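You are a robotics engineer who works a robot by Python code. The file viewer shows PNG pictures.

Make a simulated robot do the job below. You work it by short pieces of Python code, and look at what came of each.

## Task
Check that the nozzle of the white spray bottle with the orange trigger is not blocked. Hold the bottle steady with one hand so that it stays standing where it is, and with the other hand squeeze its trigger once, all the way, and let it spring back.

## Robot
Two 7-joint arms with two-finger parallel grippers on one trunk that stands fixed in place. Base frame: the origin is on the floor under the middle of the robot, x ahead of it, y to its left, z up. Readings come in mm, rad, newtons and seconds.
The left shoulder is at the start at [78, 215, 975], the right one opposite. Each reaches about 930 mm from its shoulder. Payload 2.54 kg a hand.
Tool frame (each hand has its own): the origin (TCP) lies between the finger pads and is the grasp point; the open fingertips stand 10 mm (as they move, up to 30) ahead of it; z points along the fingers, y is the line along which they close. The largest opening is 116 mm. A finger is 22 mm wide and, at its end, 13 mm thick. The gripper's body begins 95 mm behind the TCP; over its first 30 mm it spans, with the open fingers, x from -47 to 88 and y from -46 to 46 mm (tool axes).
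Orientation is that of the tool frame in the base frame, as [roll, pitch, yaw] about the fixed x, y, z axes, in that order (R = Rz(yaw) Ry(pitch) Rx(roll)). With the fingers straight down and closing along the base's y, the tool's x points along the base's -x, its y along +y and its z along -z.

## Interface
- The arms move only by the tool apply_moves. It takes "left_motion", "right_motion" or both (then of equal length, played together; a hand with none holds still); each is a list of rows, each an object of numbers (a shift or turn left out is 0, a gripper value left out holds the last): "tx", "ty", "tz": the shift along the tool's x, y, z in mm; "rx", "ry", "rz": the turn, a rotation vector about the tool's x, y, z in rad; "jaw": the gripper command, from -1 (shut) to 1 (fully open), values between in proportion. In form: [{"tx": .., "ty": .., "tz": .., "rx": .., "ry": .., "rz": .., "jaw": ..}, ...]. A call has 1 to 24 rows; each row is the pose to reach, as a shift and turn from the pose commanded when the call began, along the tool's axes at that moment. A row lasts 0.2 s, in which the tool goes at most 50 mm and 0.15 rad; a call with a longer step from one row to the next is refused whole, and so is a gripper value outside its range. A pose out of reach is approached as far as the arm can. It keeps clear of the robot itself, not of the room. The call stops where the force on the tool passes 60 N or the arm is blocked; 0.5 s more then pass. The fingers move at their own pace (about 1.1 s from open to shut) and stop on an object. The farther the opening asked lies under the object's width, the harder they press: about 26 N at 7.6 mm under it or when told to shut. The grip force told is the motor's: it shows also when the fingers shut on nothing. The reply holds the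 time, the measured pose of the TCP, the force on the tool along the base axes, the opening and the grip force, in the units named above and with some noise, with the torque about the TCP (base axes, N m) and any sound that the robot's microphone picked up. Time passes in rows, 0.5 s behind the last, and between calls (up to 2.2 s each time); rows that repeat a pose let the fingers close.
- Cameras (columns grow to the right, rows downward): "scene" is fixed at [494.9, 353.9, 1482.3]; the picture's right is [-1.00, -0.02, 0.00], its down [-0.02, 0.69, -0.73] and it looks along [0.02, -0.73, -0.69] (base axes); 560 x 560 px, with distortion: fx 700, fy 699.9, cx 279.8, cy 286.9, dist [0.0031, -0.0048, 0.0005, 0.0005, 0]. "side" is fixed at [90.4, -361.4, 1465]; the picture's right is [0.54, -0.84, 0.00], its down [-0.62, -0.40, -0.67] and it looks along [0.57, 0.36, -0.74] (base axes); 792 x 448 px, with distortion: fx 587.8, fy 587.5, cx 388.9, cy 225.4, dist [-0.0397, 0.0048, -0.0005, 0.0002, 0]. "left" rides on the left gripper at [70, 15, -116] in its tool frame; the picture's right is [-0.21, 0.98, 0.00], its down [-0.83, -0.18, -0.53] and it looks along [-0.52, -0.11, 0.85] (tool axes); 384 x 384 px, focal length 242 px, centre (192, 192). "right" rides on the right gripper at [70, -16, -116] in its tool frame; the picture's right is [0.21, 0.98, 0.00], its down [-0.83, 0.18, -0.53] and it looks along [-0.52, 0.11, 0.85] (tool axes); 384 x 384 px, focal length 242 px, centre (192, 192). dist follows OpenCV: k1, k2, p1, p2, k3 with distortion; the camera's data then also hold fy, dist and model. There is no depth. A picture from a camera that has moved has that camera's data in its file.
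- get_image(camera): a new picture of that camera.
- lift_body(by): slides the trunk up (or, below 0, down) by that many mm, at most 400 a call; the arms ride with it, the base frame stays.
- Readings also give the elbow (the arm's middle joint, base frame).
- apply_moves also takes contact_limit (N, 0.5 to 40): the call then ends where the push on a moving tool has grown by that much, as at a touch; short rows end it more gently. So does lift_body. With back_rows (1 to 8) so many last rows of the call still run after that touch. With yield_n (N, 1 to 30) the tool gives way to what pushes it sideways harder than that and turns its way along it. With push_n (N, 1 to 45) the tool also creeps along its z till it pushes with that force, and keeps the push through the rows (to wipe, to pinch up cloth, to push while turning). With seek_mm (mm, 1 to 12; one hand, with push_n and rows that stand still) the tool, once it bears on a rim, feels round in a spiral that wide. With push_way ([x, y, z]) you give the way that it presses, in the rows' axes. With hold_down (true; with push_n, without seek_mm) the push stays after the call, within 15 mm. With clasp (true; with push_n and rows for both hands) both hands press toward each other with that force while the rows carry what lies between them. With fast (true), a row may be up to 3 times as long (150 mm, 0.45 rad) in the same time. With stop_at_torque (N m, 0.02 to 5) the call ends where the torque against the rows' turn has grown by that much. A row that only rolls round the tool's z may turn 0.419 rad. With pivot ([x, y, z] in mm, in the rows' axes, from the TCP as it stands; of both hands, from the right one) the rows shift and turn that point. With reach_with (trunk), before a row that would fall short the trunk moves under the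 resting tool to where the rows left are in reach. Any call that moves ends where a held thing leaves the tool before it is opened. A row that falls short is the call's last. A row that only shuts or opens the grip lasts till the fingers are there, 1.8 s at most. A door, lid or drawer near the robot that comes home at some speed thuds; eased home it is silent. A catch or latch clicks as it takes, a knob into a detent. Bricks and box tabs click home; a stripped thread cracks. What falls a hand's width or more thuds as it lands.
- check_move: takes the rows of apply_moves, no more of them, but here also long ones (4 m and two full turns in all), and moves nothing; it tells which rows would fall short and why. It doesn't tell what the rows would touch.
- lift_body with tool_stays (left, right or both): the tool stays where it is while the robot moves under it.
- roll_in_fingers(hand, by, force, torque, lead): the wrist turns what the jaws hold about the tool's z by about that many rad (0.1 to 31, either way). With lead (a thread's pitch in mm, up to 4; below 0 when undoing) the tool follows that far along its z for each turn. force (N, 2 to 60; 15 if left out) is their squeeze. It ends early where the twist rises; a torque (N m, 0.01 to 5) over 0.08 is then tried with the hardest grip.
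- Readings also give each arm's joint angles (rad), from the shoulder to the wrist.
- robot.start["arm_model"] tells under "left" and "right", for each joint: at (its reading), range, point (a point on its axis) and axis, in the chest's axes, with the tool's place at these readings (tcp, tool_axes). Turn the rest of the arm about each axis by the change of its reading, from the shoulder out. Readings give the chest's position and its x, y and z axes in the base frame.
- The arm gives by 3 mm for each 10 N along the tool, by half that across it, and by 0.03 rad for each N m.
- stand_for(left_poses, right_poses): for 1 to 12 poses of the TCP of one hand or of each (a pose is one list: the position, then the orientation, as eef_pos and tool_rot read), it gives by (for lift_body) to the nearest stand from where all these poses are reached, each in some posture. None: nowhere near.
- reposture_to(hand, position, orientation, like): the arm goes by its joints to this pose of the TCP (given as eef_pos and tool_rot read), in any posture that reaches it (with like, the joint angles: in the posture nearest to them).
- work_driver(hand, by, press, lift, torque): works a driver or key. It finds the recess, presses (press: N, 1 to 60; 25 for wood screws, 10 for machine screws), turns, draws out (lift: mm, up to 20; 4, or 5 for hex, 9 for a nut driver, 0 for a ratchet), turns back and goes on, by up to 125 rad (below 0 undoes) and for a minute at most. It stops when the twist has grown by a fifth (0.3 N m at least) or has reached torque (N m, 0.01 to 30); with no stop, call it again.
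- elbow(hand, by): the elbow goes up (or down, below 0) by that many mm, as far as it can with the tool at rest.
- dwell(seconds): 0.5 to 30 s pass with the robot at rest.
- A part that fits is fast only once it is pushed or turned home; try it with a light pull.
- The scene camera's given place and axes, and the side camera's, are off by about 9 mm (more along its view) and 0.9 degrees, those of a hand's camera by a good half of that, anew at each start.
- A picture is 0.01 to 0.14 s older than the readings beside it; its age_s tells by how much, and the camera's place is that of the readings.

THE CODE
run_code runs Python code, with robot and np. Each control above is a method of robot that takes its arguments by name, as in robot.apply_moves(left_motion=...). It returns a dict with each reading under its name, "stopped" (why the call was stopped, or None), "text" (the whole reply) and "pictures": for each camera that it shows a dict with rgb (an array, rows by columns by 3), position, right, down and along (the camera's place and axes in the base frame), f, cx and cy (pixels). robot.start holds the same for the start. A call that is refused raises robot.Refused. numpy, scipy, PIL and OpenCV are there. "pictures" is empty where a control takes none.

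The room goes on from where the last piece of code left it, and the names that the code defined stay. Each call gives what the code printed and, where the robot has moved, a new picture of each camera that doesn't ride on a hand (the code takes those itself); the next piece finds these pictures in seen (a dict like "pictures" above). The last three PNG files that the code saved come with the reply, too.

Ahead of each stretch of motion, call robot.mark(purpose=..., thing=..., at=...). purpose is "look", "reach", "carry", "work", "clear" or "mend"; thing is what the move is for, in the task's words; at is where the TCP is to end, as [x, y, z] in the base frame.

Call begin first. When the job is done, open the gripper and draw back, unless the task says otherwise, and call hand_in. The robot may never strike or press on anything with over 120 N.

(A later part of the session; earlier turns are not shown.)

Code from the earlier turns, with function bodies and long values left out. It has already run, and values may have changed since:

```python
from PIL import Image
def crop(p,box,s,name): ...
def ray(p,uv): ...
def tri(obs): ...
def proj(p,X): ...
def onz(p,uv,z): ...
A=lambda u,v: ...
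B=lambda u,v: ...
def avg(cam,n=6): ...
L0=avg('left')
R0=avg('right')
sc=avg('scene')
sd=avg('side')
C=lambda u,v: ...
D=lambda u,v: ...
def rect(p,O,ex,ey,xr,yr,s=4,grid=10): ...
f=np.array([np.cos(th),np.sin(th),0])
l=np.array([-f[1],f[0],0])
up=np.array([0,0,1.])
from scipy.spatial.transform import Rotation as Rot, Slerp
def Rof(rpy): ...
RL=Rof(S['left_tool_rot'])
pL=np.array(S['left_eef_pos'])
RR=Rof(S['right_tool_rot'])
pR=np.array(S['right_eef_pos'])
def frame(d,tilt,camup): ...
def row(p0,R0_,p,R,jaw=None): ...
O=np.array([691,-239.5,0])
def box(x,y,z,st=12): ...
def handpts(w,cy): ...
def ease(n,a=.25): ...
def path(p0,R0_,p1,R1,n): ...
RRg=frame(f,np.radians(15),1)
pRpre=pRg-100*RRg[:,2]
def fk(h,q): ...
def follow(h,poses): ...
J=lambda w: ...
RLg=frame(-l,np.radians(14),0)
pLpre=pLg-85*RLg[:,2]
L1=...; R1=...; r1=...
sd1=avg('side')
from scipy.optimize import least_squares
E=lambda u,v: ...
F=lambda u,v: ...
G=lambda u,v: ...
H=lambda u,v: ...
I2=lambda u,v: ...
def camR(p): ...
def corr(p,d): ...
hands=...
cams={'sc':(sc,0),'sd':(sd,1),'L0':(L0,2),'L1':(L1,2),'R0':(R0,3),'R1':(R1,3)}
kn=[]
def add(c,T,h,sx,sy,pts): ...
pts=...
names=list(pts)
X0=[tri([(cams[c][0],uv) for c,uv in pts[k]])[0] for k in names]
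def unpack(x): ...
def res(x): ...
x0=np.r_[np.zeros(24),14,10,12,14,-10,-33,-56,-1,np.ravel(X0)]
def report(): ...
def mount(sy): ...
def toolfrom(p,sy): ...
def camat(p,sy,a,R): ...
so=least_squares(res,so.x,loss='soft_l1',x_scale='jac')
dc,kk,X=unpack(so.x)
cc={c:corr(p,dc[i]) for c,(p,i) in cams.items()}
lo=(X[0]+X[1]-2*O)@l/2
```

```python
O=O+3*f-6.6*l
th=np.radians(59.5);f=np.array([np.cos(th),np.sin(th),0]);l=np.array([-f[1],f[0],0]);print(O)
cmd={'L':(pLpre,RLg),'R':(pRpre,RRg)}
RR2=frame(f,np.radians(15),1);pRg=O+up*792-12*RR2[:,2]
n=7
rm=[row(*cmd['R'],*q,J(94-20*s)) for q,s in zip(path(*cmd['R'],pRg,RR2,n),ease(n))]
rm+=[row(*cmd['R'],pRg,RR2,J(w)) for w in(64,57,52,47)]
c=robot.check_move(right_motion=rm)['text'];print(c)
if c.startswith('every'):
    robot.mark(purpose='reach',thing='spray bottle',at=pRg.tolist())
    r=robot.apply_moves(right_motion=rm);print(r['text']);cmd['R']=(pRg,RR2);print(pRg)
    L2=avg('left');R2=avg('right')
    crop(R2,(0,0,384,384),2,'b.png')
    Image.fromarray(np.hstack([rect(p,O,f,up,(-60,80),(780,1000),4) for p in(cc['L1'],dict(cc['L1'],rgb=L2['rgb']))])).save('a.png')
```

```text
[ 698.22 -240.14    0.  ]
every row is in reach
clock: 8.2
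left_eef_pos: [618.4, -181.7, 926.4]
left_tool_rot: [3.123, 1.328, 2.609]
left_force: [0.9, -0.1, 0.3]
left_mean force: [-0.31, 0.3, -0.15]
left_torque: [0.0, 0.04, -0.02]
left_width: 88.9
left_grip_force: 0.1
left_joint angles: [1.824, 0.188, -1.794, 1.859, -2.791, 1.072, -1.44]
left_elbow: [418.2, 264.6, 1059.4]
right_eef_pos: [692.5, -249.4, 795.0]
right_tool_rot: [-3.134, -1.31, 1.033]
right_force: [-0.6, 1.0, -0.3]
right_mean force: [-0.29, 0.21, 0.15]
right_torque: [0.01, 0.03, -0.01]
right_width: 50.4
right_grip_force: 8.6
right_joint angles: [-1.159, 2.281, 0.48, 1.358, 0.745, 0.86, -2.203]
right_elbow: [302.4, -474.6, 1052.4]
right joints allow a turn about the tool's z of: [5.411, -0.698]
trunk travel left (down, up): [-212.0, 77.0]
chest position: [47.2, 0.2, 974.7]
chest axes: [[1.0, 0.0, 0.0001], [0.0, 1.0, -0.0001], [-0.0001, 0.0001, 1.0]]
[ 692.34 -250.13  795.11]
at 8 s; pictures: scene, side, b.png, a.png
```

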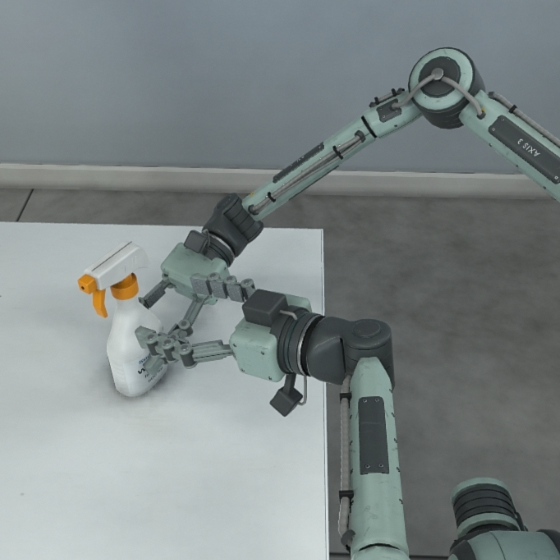

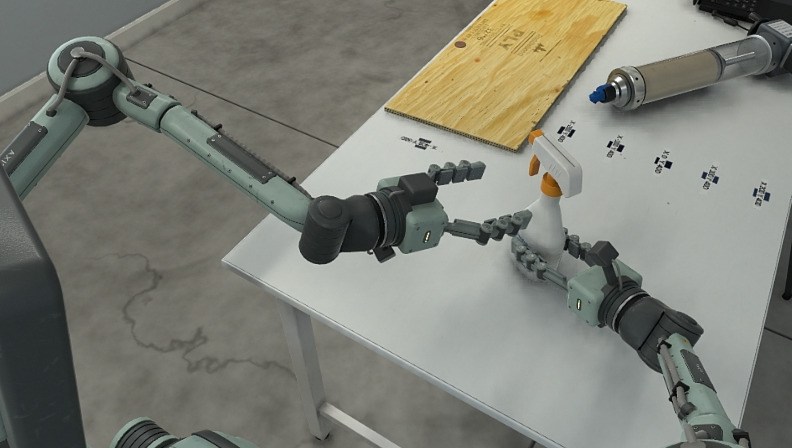

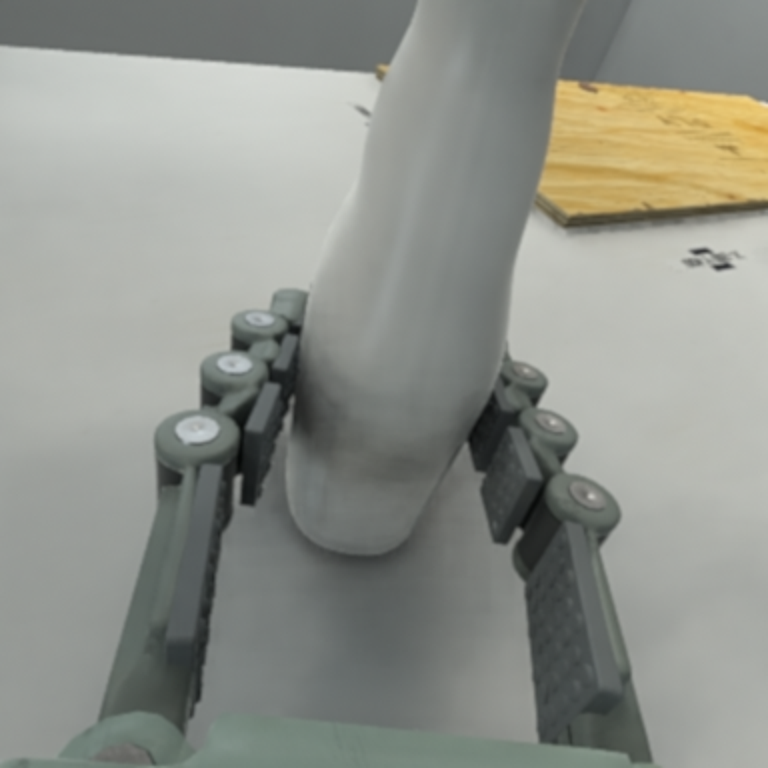

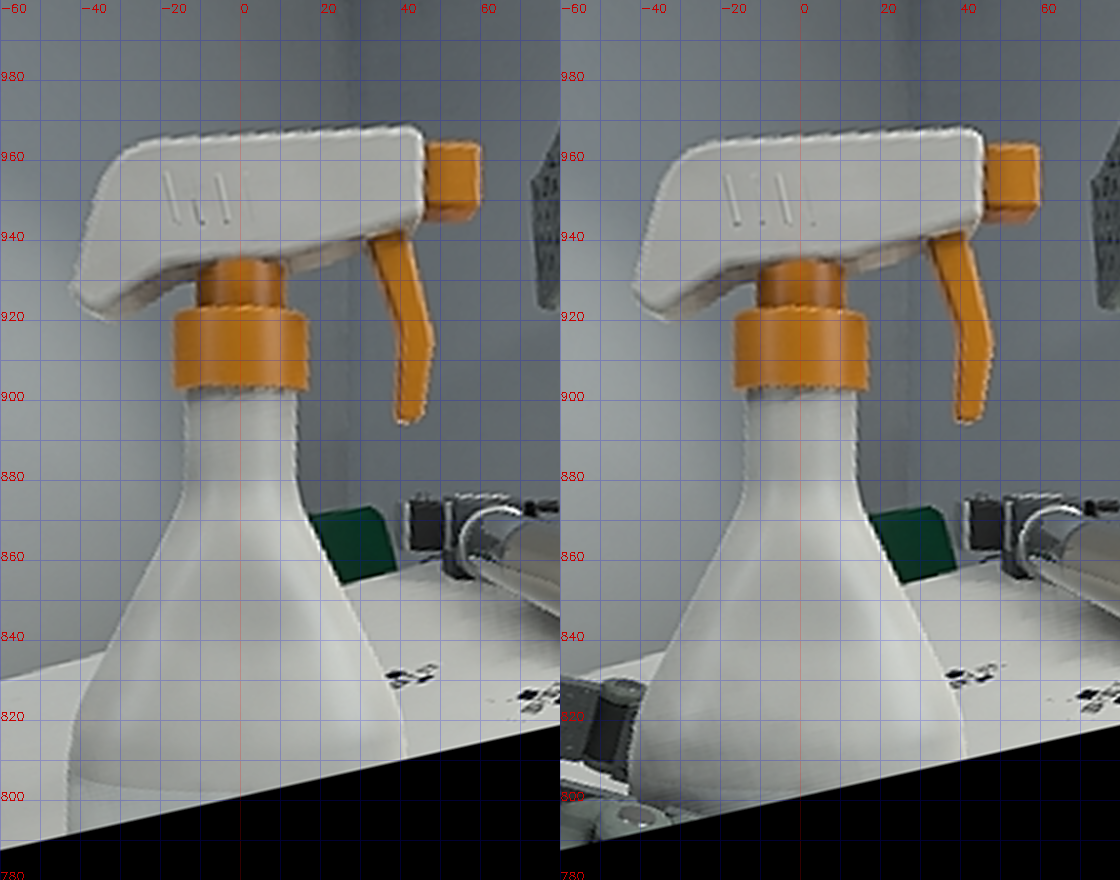

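```python
RL2=frame(-l,np.radians(14),0)
def Lp(c): return O+up*899.5+c*f-15*RL2[:,2]
n=8
p1=Lp(15.2);p0=cmd['L'][0];dv=p1-p0;dz=(dv@RL2[:,2])*RL2[:,2];dl=dv-dz;print(dv,dl)
lm=[]
for (q,Rq),s in zip(path(*cmd['L'],p1,RL2,n),ease(n)):
    u=min(1,s/.55);u=1-(1-u)**2
    lm.append(row(*cmd['L'],p0+dz*s+dl*u,Rq,J(89-17*s)))
rm=[{'jaw':J(42)}]*n
c=robot.check_move(left_motion=lm+[row(*cmd['L'],Lp(3),RL2)])['text'];print(c)
if c.startswith('every'):
    robot.mark(purpose='reach',thing='trigger',at=p1.tolist())
    r=robot.apply_moves(left_motion=lm,right_motion=rm);print(r['text']);cmd['L']=(p1,RL2);print(p1)
    L3=avg('left');sd3=avg('side');sc3=avg('scene')
    crop(L3,(0,0,384,384),3,'a.png');crop(sd3,(480,110,620,260),6,'b.png');crop(sc3,(60,225,200,375),6,'c.png')
```

```text
[ 74.49 -35.97 -23.37] [ 2.89  6.21 -2.65]
every row is in reach
clock: 10.3
left_eef_pos: [692.3, -218.7, 903.2]
left_tool_rot: [3.139, 1.324, 2.609]
left_force: [0.4, 0.3, 0.2]
left_torque: [0.0, -0.01, 0.01]
left_width: 71.8
left_grip_force: 0.1
left_joint angles: [1.747, 0.075, -1.819, 1.531, -2.817, 0.857, -1.489]
left_elbow: [422.5, 223.4, 1031.2]
right_eef_pos: [692.5, -249.4, 795.0]
right_tool_rot: [-3.136, -1.309, 1.035]
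right_force: [0.9, 0.3, 0.1]
right_torque: [0.03, 0.0, 0.0]
right_width: 50.4
right_grip_force: 25.3
right_joint angles: [-1.159, 2.281, 0.48, 1.358, 0.745, 0.86, -2.203]
right_elbow: [302.4, -474.6, 1052.4]
left joints allow a turn about the tool's z of: [2.618, -4.712]
right joints allow a turn about the tool's z of: [5.411, -0.698]
trunk travel left (down, up): [-212.0, 77.0]
chest position: [47.3, 0.2, 974.7]
chest axes: [[1.0, 0.0, 0.0], [0.0, 1.0, 0.0], [0.0, 0.0, 1.0]]
[ 693.4  -219.66  903.13]
at 10 s; pictures: scene, side, a.png, b.png, c.png
```

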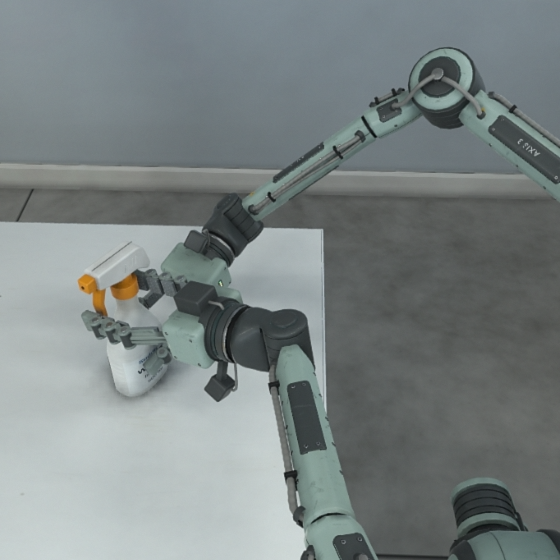

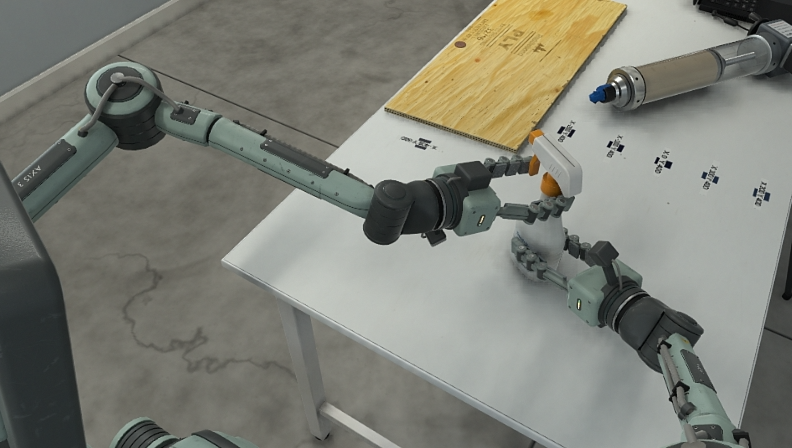

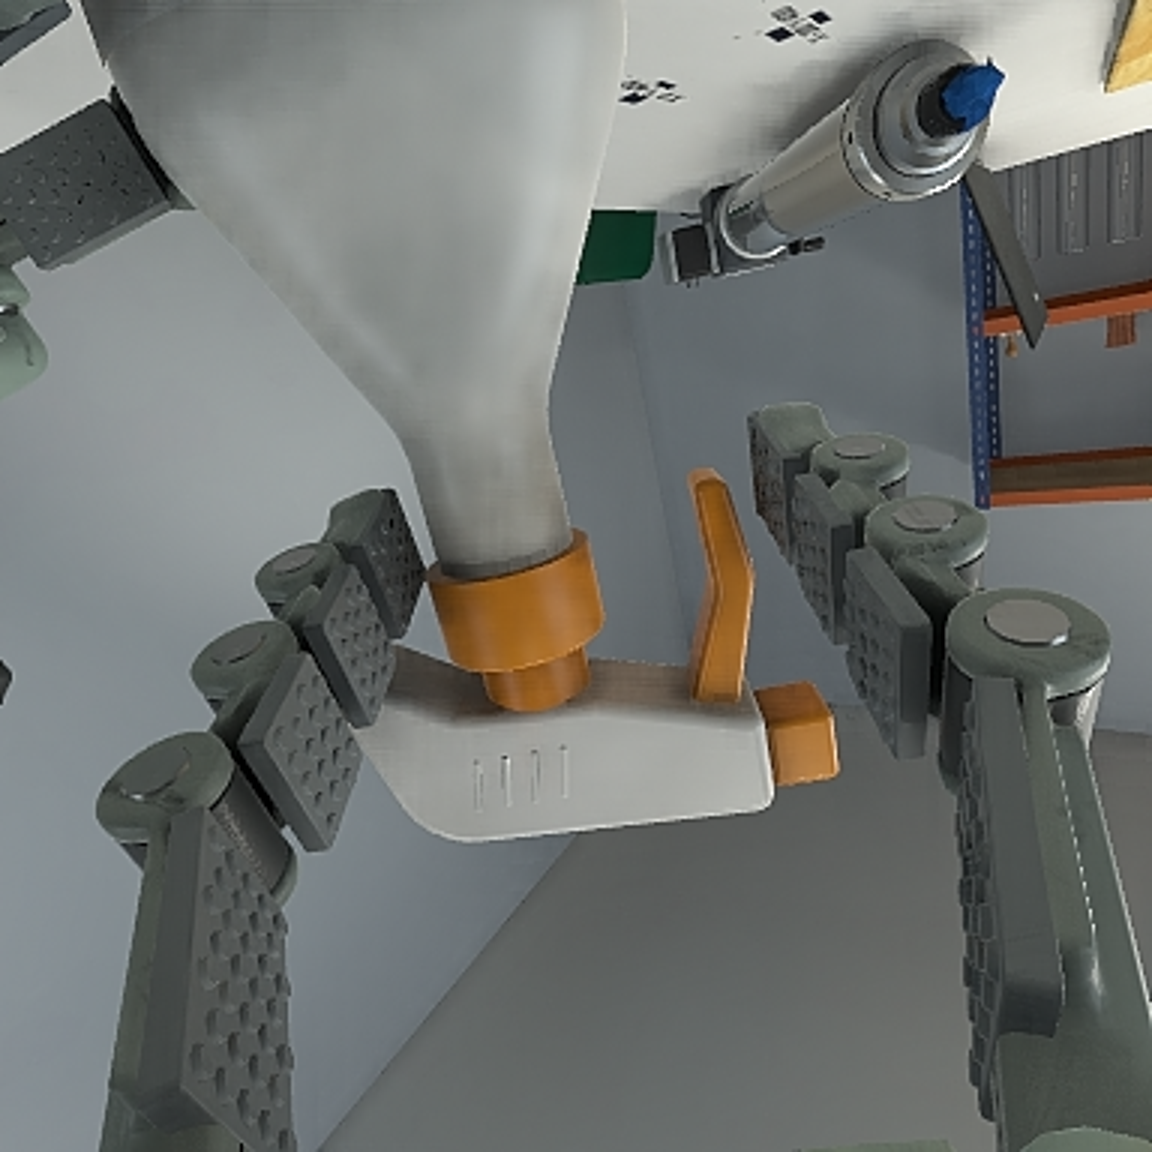

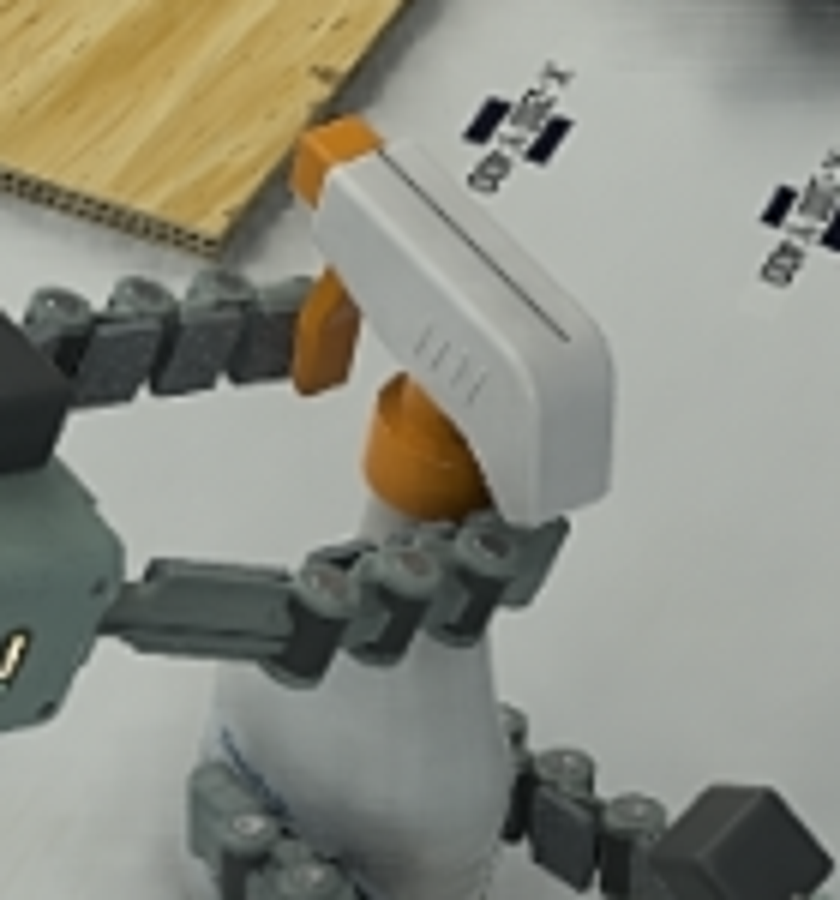

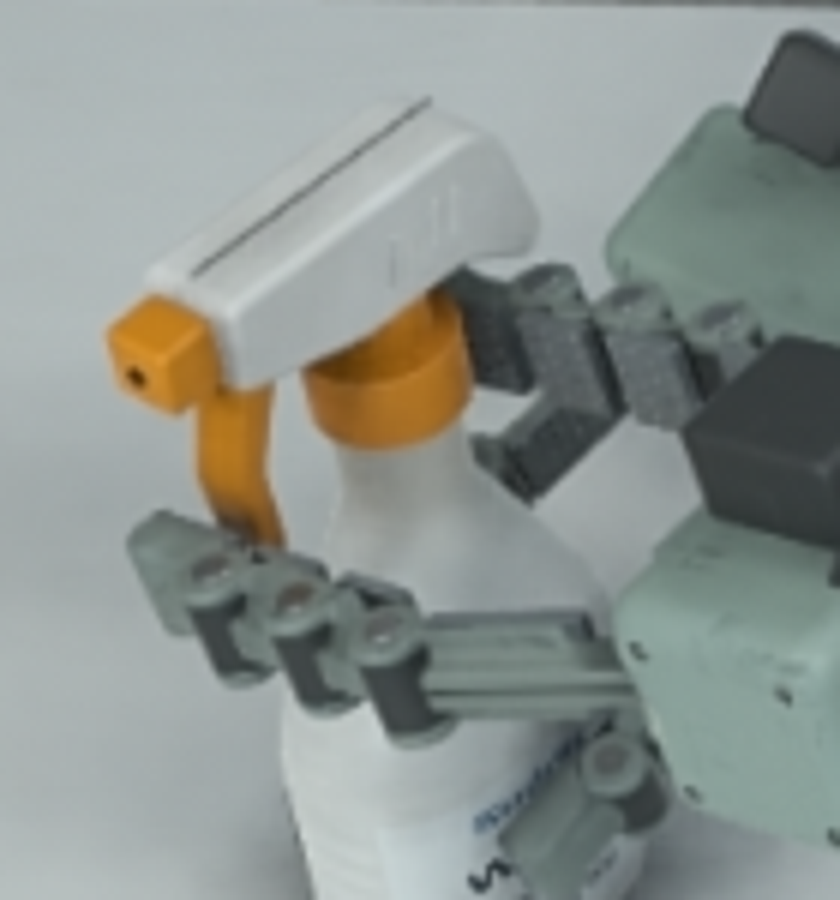

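```python
def Lcam(p,a,R): return corr(camat(p,1,a,R),dc[2])
a3=(cmd['L'][0]+np.array(r['left_eef_pos'])+toolfrom(L3,1)[0])/3
R3=Rot.from_matrix([RL2,Rof(r['left_tool_rot']),toolfrom(L3,1)[1]]).mean().as_matrix()
c3=Lcam(L3,a3,R3)
# pad corners, on the tool planes x=+-11
def onplane(p,uv,P0,nrm):
    o,v=ray(p,uv);return o+v*((P0-o)@nrm)/(v@nrm)
Bm=np.array([f,l,up])
for nm,uv,x in(('+tip low',(749,415),11),('+tip up',(754,508),-11),('+base up',(789,565),-11),('+base low',(786,462),11),('-tip low',(394,490),11),('-tip up',(428,574),-11),('-base up',(404,637),-11),('-base low',(359,545),11)):
    q=onplane(c3,G(*uv),a3+R3[:,0]*x,R3[:,0]);print(nm,R3.T@(q-a3),Bm@(q-O))
Image.fromarray(rect(c3,O,f,up,(-60,80),(850,990),7)).save('a.png')
```

```text
+tip low [11.   36.58 25.33] [ 52.2   -6.51 886.65]
+tip up [-11.    36.19  27.43] [ 51.82 -13.88 907.48]
+base up [-11.    37.48   3.24] [ 53.08   9.58 913.35]
+base low [11.   37.79  1.45] [ 53.37  16.66 892.45]
-tip low [ 11.   -37.01  24.59] [-21.39  -5.92 886.83]
-tip up [-11.   -37.25  26.2 ] [-21.61 -12.82 907.78]
-base up [-11.  -38.3   3. ] [-22.71   9.68 913.41]
-base low [ 11.   -39.     2.37] [-23.41  15.63 892.23]
at 10 s; pictures: a.png
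```

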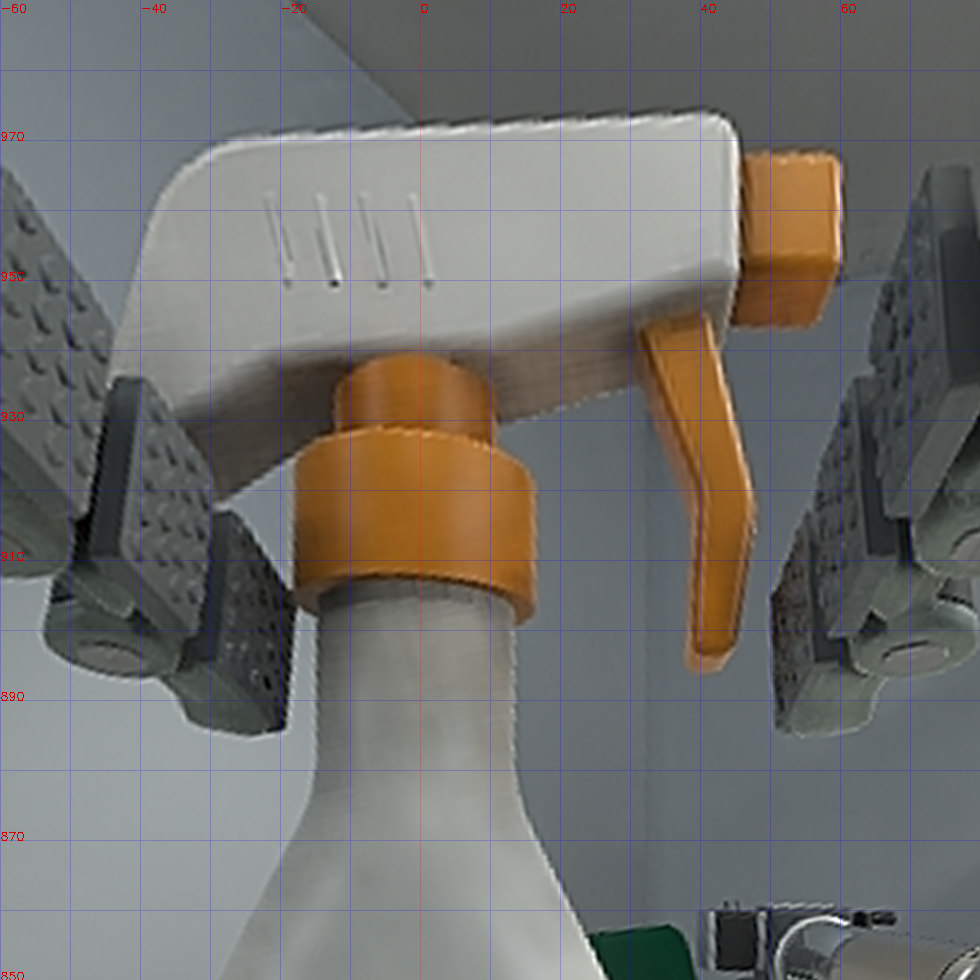

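```python
ws=[68,64.5,61,57.5,54,50.5,47,47]
cs=[15,14.8,14.7,14.4,13,11.5,10,8.5]
lm=[row(*cmd['L'],Lp(c),RL2,J(w)) for w,c in zip(ws,cs)]
robot.mark(purpose='work',thing='trigger',at=Lp(cs[-1]).tolist())
r=robot.apply_moves(left_motion=lm);print(r['text']);cmd['L']=(Lp(cs[-1]),RL2)
def look(name='a.png'):
    p=avg('left',2);a,R=toolfrom(p,1)
    a=(a+np.array(r['left_eef_pos'])+cmd['L'][0])/3;R=Rot.from_matrix([R,Rof(r['left_tool_rot']),cmd['L'][1]]).mean().as_matrix()
    c=Lcam(p,a,R);Image.fromarray(rect(c,O,f,up,(-60,80),(850,990),7)).save(name);return c
c4=look();crop(c4,(0,0,384,384),2,'b.png')
```

```text
clock: 12.5
left_eef_pos: [688.6, -224.1, 902.9]
left_tool_rot: [-3.113, 1.324, 2.637]
left_force: [-2.4, 1.5, 0.1]
left_torque: [-0.24, 0.12, -0.02]
left_width: 51.2
left_grip_force: 14.3
left_joint angles: [1.744, 0.066, -1.813, 1.529, -2.819, 0.86, -1.482]
left_elbow: [425.2, 219.9, 1027.9]
right_eef_pos: [693.0, -249.2, 795.3]
right_tool_rot: [-3.114, -1.315, 1.014]
right_force: [2.6, 0.9, 1.0]
right_torque: [0.24, 0.11, 0.01]
right_width: 50.4
right_grip_force: 24.8
right_joint angles: [-1.164, 2.281, 0.483, 1.354, 0.749, 0.866, -2.201]
right_elbow: [302.5, -472.2, 1054.7]
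left joints allow a turn about the tool's z of: [2.618, -4.712]
trunk travel left (down, up): [-212.0, 77.0]
chest position: [47.3, 0.3, 974.7]
chest axes: [[1.0, 0.0, 0.0], [0.0, 1.0, -0.0001], [0.0, 0.0001, 1.0]]
heard: click
at 13 s; pictures: scene, side, a.png, b.png
```

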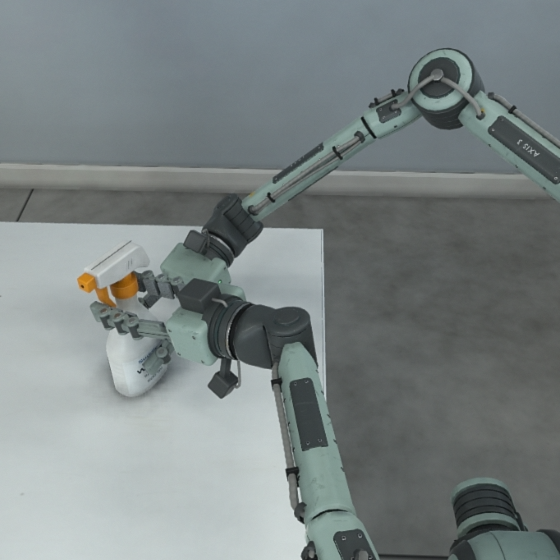

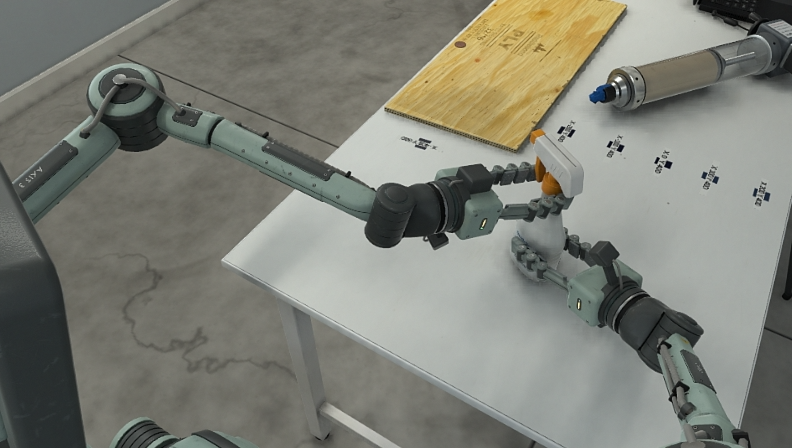

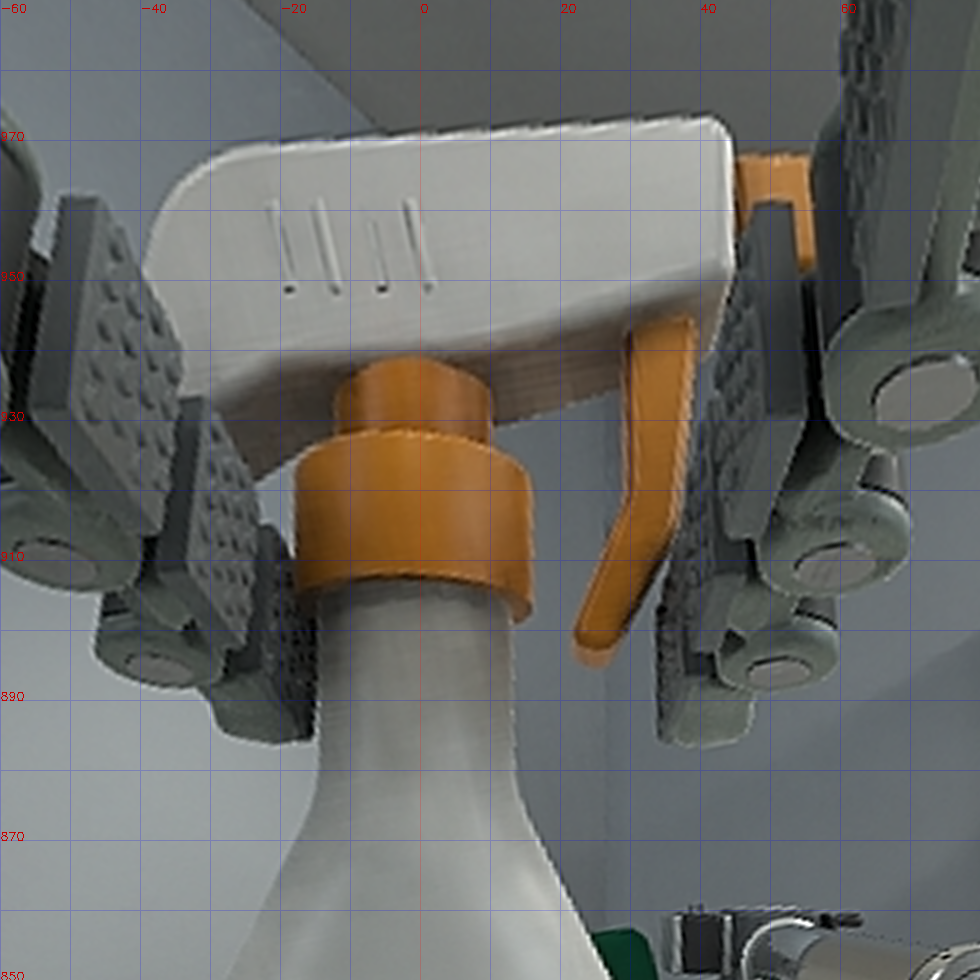

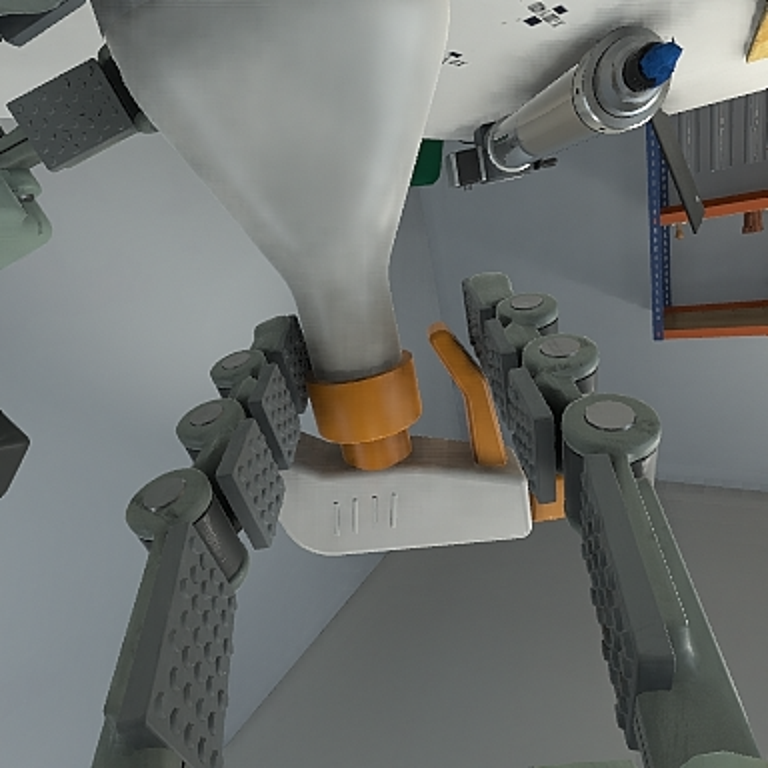

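```python
lm=[row(*cmd['L'],Lp(c),RL2,J(w)) for w,c in((43,8.5),(39,8.2))]
robot.mark(purpose='work',thing='trigger',at=Lp(8.2).tolist())
r=robot.apply_moves(left_motion=lm);print(r['text']);cmd['L']=(Lp(8.2),RL2)
c5=look();crop(c5,(0,0,384,384),2,'b.png')
```

```text
clock: 13.1
left_eef_pos: [688.3, -224.6, 903.0]
left_tool_rot: [-3.13, 1.327, 2.617]
left_force: [-2.0, 1.0, 0.4]
left_torque: [-0.21, 0.12, -0.01]
left_width: 51.2
left_grip_force: 25.5
left_joint angles: [1.744, 0.065, -1.815, 1.529, -2.824, 0.862, -1.482]
left_elbow: [422.1, 217.3, 1029.5]
right_eef_pos: [692.9, -249.4, 795.4]
right_tool_rot: [-3.118, -1.318, 1.016]
right_force: [2.3, -0.9, 0.8]
right_torque: [0.29, 0.09, 0.02]
right_width: 50.4
right_grip_force: 25.5
right_joint angles: [-1.164, 2.281, 0.483, 1.354, 0.749, 0.866, -2.203]
right_elbow: [302.5, -472.2, 1054.7]
left joints allow a turn about the tool's z of: [2.618, -4.712]
trunk travel left (down, up): [-212.0, 77.0]
chest position: [47.3, 0.3, 974.7]
chest axes: [[1.0, 0.0, 0.0], [0.0, 1.0, -0.0001], [0.0, 0.0001, 1.0]]
at 13 s; pictures: scene, side, a.png, b.png
```

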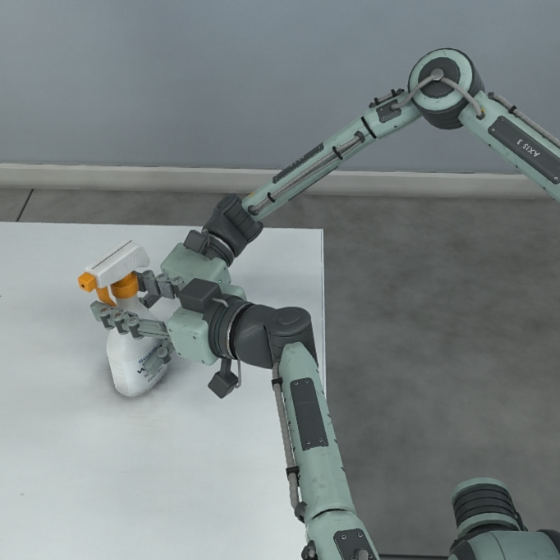

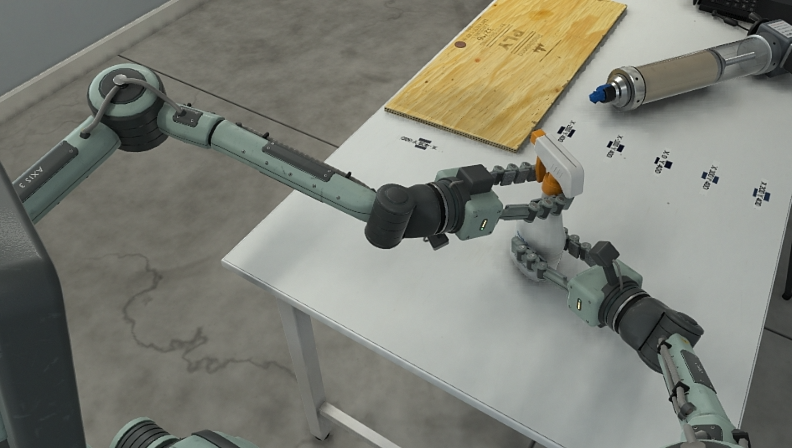

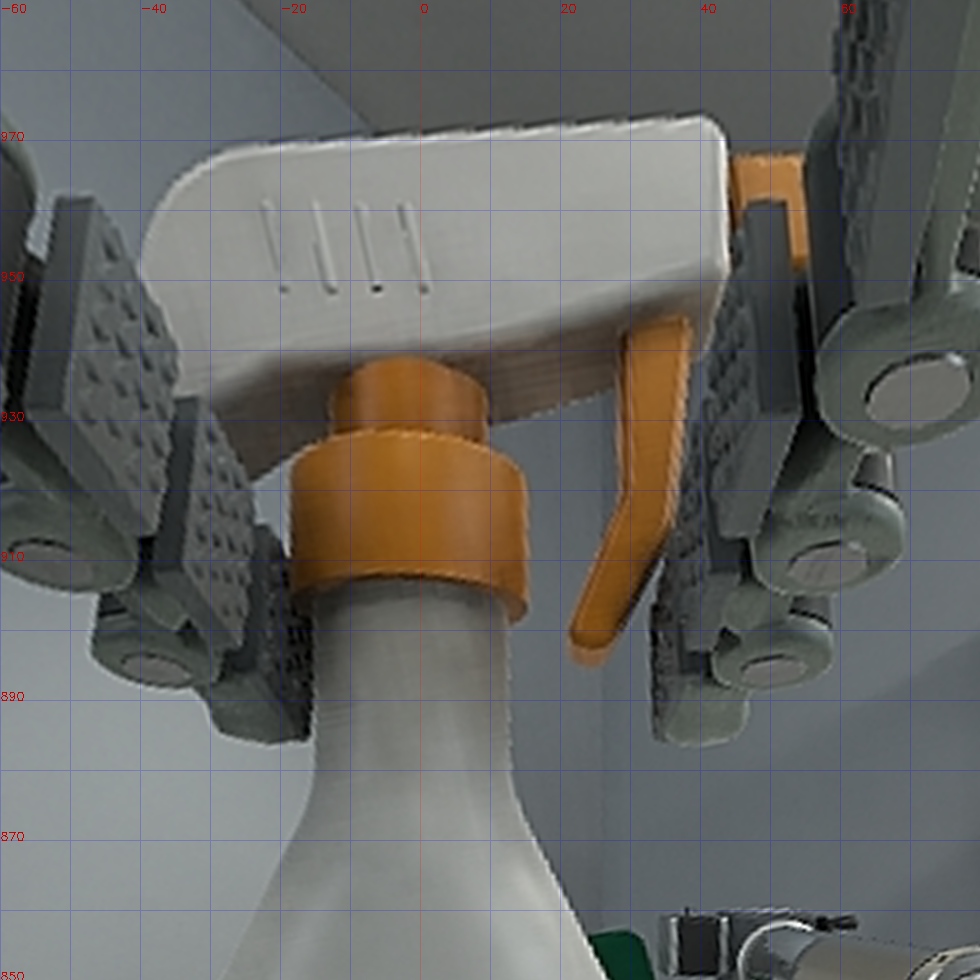

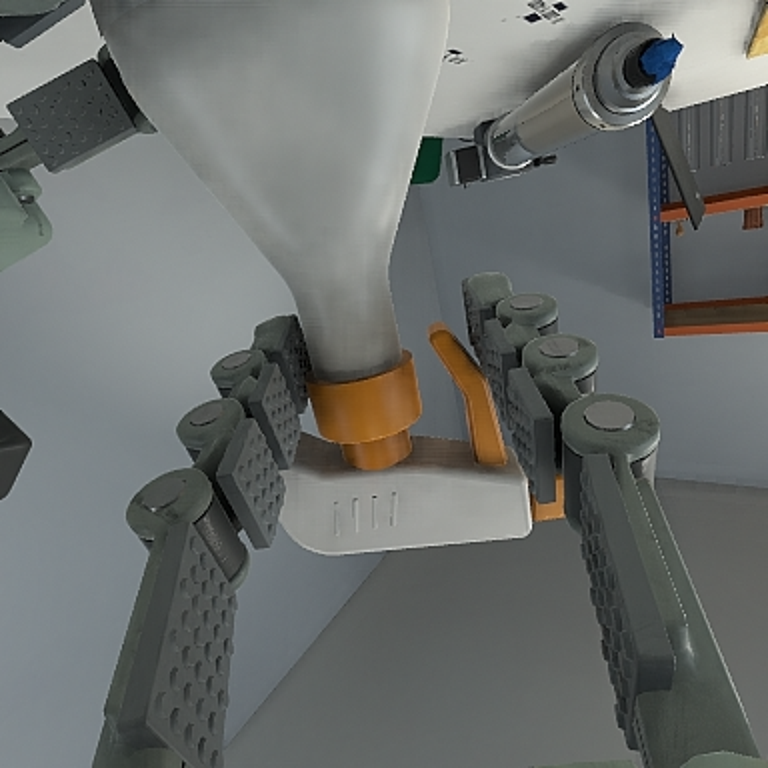

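```python
lm=[row(*cmd['L'],Lp(c),RL2,J(w)) for w,c in zip((50,55,60,67,76,84),(8.4,9,10.8,13,14.7,15))]
pb=Lp(15)-120*RL2[:,2]
lm+=[row(*cmd['L'],*q,J(84+32*max(0,(s-.4)/.6))) for q,s in zip(path(Lp(15),RL2,pb,RL2,7),ease(7))]
c=robot.check_move(left_motion=lm)['text'];print(c)
if c.startswith('every'):
    robot.mark(purpose='clear',thing='trigger',at=pb.tolist())
    r=robot.apply_moves(left_motion=lm);print(r['text']);cmd['L']=(pb,RL2)
    c6=look();crop(c6,(0,0,384,384),2,'b.png');crop(avg('right'),(0,0,384,384),2,'c.png')
```

```text
every row is in reach
clock: 16.8
left_eef_pos: [592.1, -160.2, 930.7]
left_tool_rot: [3.137, 1.33, 2.605]
left_force: [-0.5, 0.1, 0.1]
left_torque: [0.03, -0.03, -0.01]
left_width: 116.1
left_grip_force: 0.0
left_joint angles: [1.848, 0.265, -1.791, 1.986, -2.796, 1.101, -1.426]
left_elbow: [410.5, 289.7, 1061.8]
right_eef_pos: [692.9, -249.1, 795.1]
right_tool_rot: [-3.139, -1.308, 1.036]
right_force: [1.2, 1.4, 2.5]
right_torque: [-0.09, 0.01, 0.02]
right_width: 50.4
right_grip_force: 25.6
right_joint angles: [-1.157, 2.283, 0.478, 1.356, 0.744, 0.859, -2.201]
right_elbow: [300.5, -475.6, 1052.2]
left joints allow a turn about the tool's z of: [2.618, -4.712]
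trunk travel left (down, up): [-212.0, 77.0]
chest position: [47.2, 0.4, 974.4]
chest axes: [[1.0, 0.0, 0.0002], [0.0, 1.0, -0.0003], [-0.0002, 0.0003, 1.0]]
at 17 s; pictures: scene, side, a.png, b.png, c.png
```

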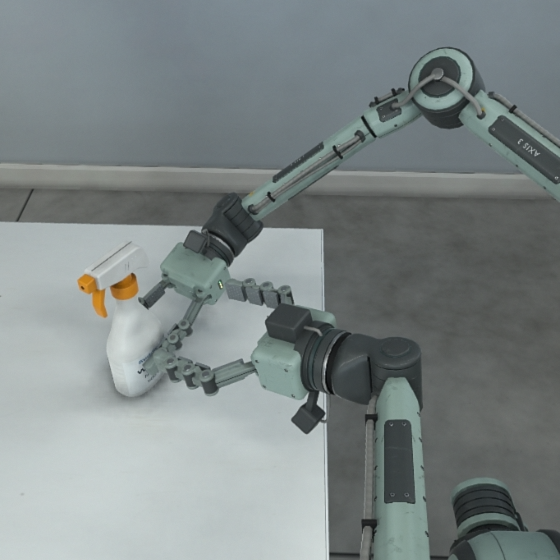

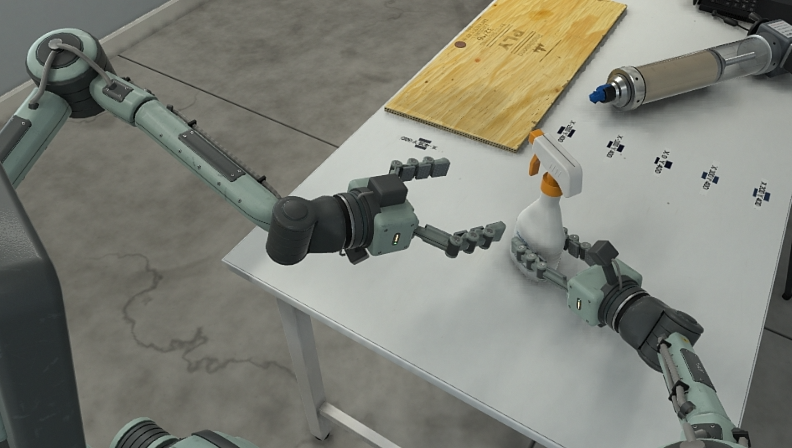

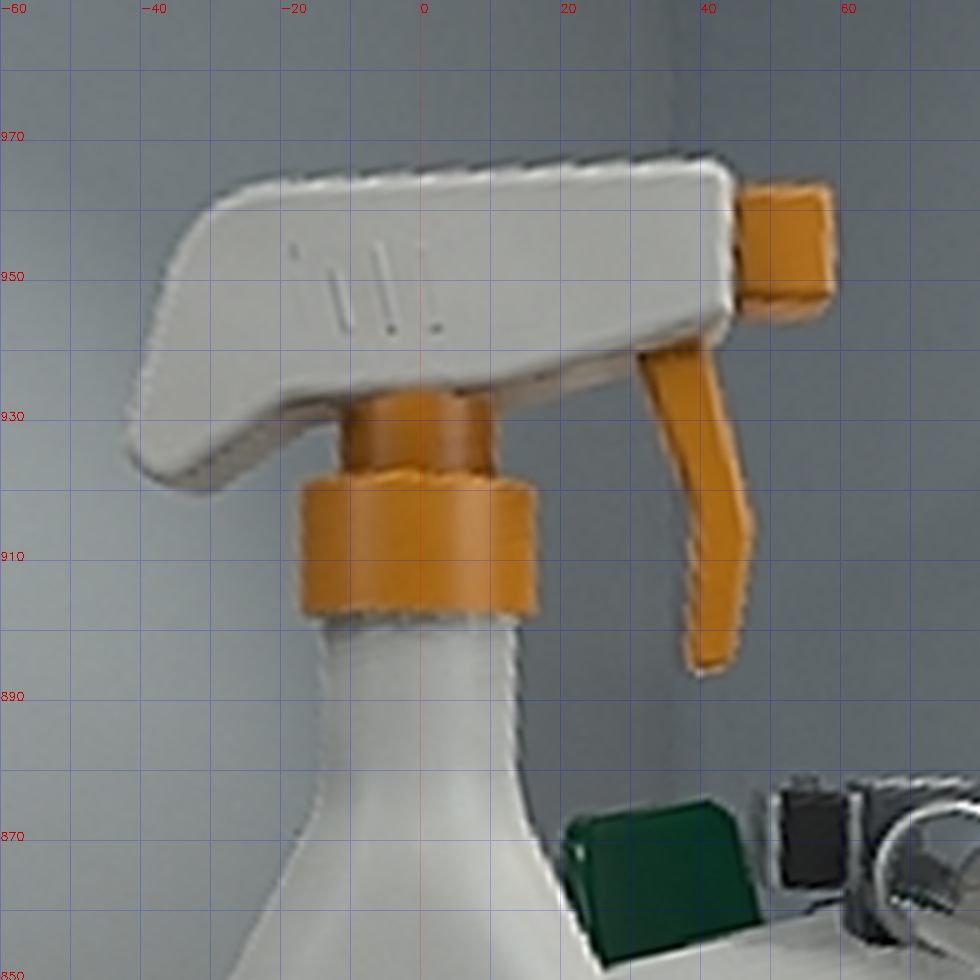

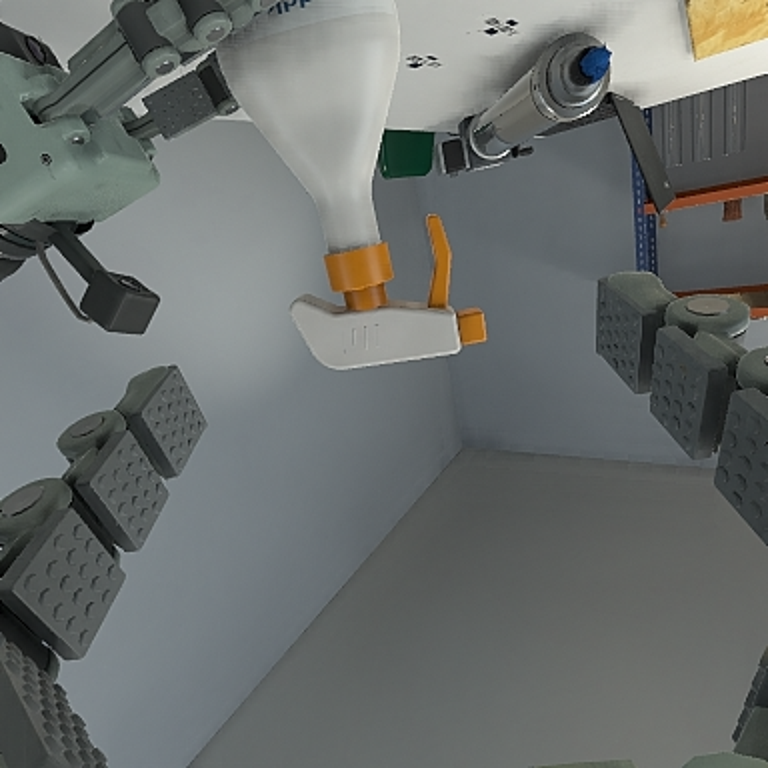

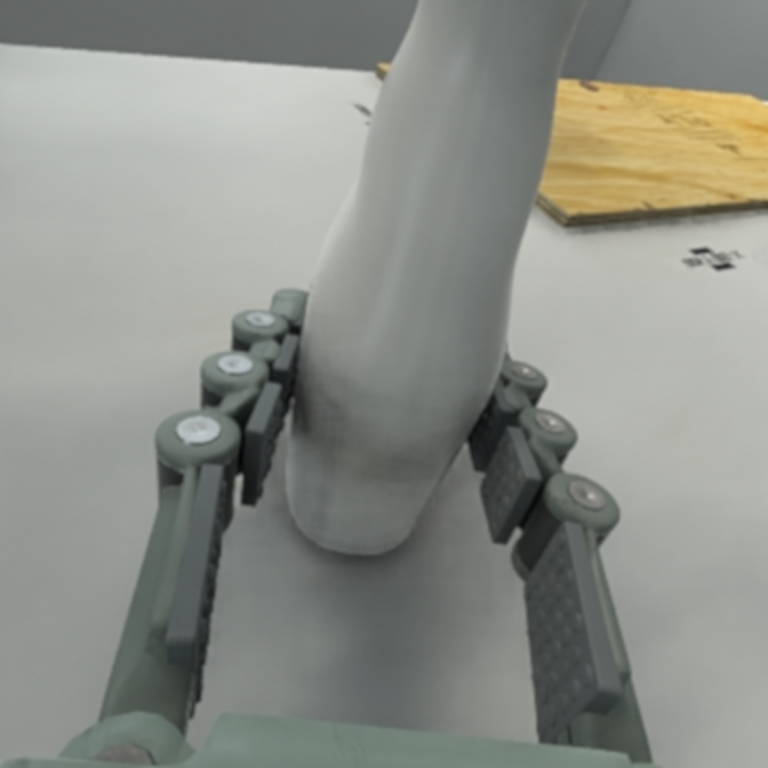

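```python
pb=pRg-150*RR2[:,2]
rm=[row(*cmd['R'],pRg,RR2,J(w)) for w in(56,80)]
rm+=[row(*cmd['R'],*q,J(min(116,86+60*s))) for q,s in zip(path(pRg,RR2,pb,RR2,8),ease(8))]
c=robot.check_move(right_motion=rm)['text'];print(c)
if c.startswith('every'):
    robot.mark(purpose='clear',thing='spray bottle',at=pb.tolist())
    r=robot.apply_moves(right_motion=rm);print(r['text']);cmd['R']=(pb,RR2)
    sc7=avg('scene');sd7=avg('side')
    def pair(p,q,b,s,name):
        ims=[np.array(Image.fromarray(x['rgb'].astype(np.uint8)).crop(b).resize(((b[2]-b[0])*s,(b[3]-b[1])*s),Image.BICUBIC)) for x in(p,q)]
        Image.fromarray(np.hstack(ims)).save(name)
    pair(sc,sc7,(0,225,200,480),3,'a.png');pair(sd1,sd7,(400,40,620,300),3,'b.png')
```

```text
every row is in reach
clock: 19.8
left_eef_pos: [592.1, -160.2, 930.6]
left_tool_rot: [3.135, 1.33, 2.603]
left_force: [0.0, -0.5, 0.1]
left_torque: [0.02, 0.01, -0.01]
left_width: 116.1
left_grip_force: 0.1
left_joint angles: [1.847, 0.265, -1.792, 1.988, -2.798, 1.101, -1.424]
left_elbow: [409.8, 288.9, 1064.1]
right_eef_pos: [618.4, -375.7, 833.5]
right_tool_rot: [-3.124, -1.31, 1.019]
right_force: [0.3, 0.8, 0.2]
right_torque: [0.03, -0.04, 0.01]
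right_width: 116.1
right_grip_force: 0.0
right_joint angles: [-0.853, 2.039, 0.225, 1.37, 0.508, 1.065, -2.07]
right_elbow: [211.9, -527.1, 1066.0]
right joints allow a turn about the tool's z of: [5.411, -1.047]
trunk travel left (down, up): [-212.0, 77.0]
chest position: [47.3, 0.2, 975.0]
chest axes: [[1.0, 0.0, 0.0], [0.0, 1.0, 0.0], [0.0, 0.0, 1.0]]
at 20 s; pictures: scene, side, a.png, b.png
```

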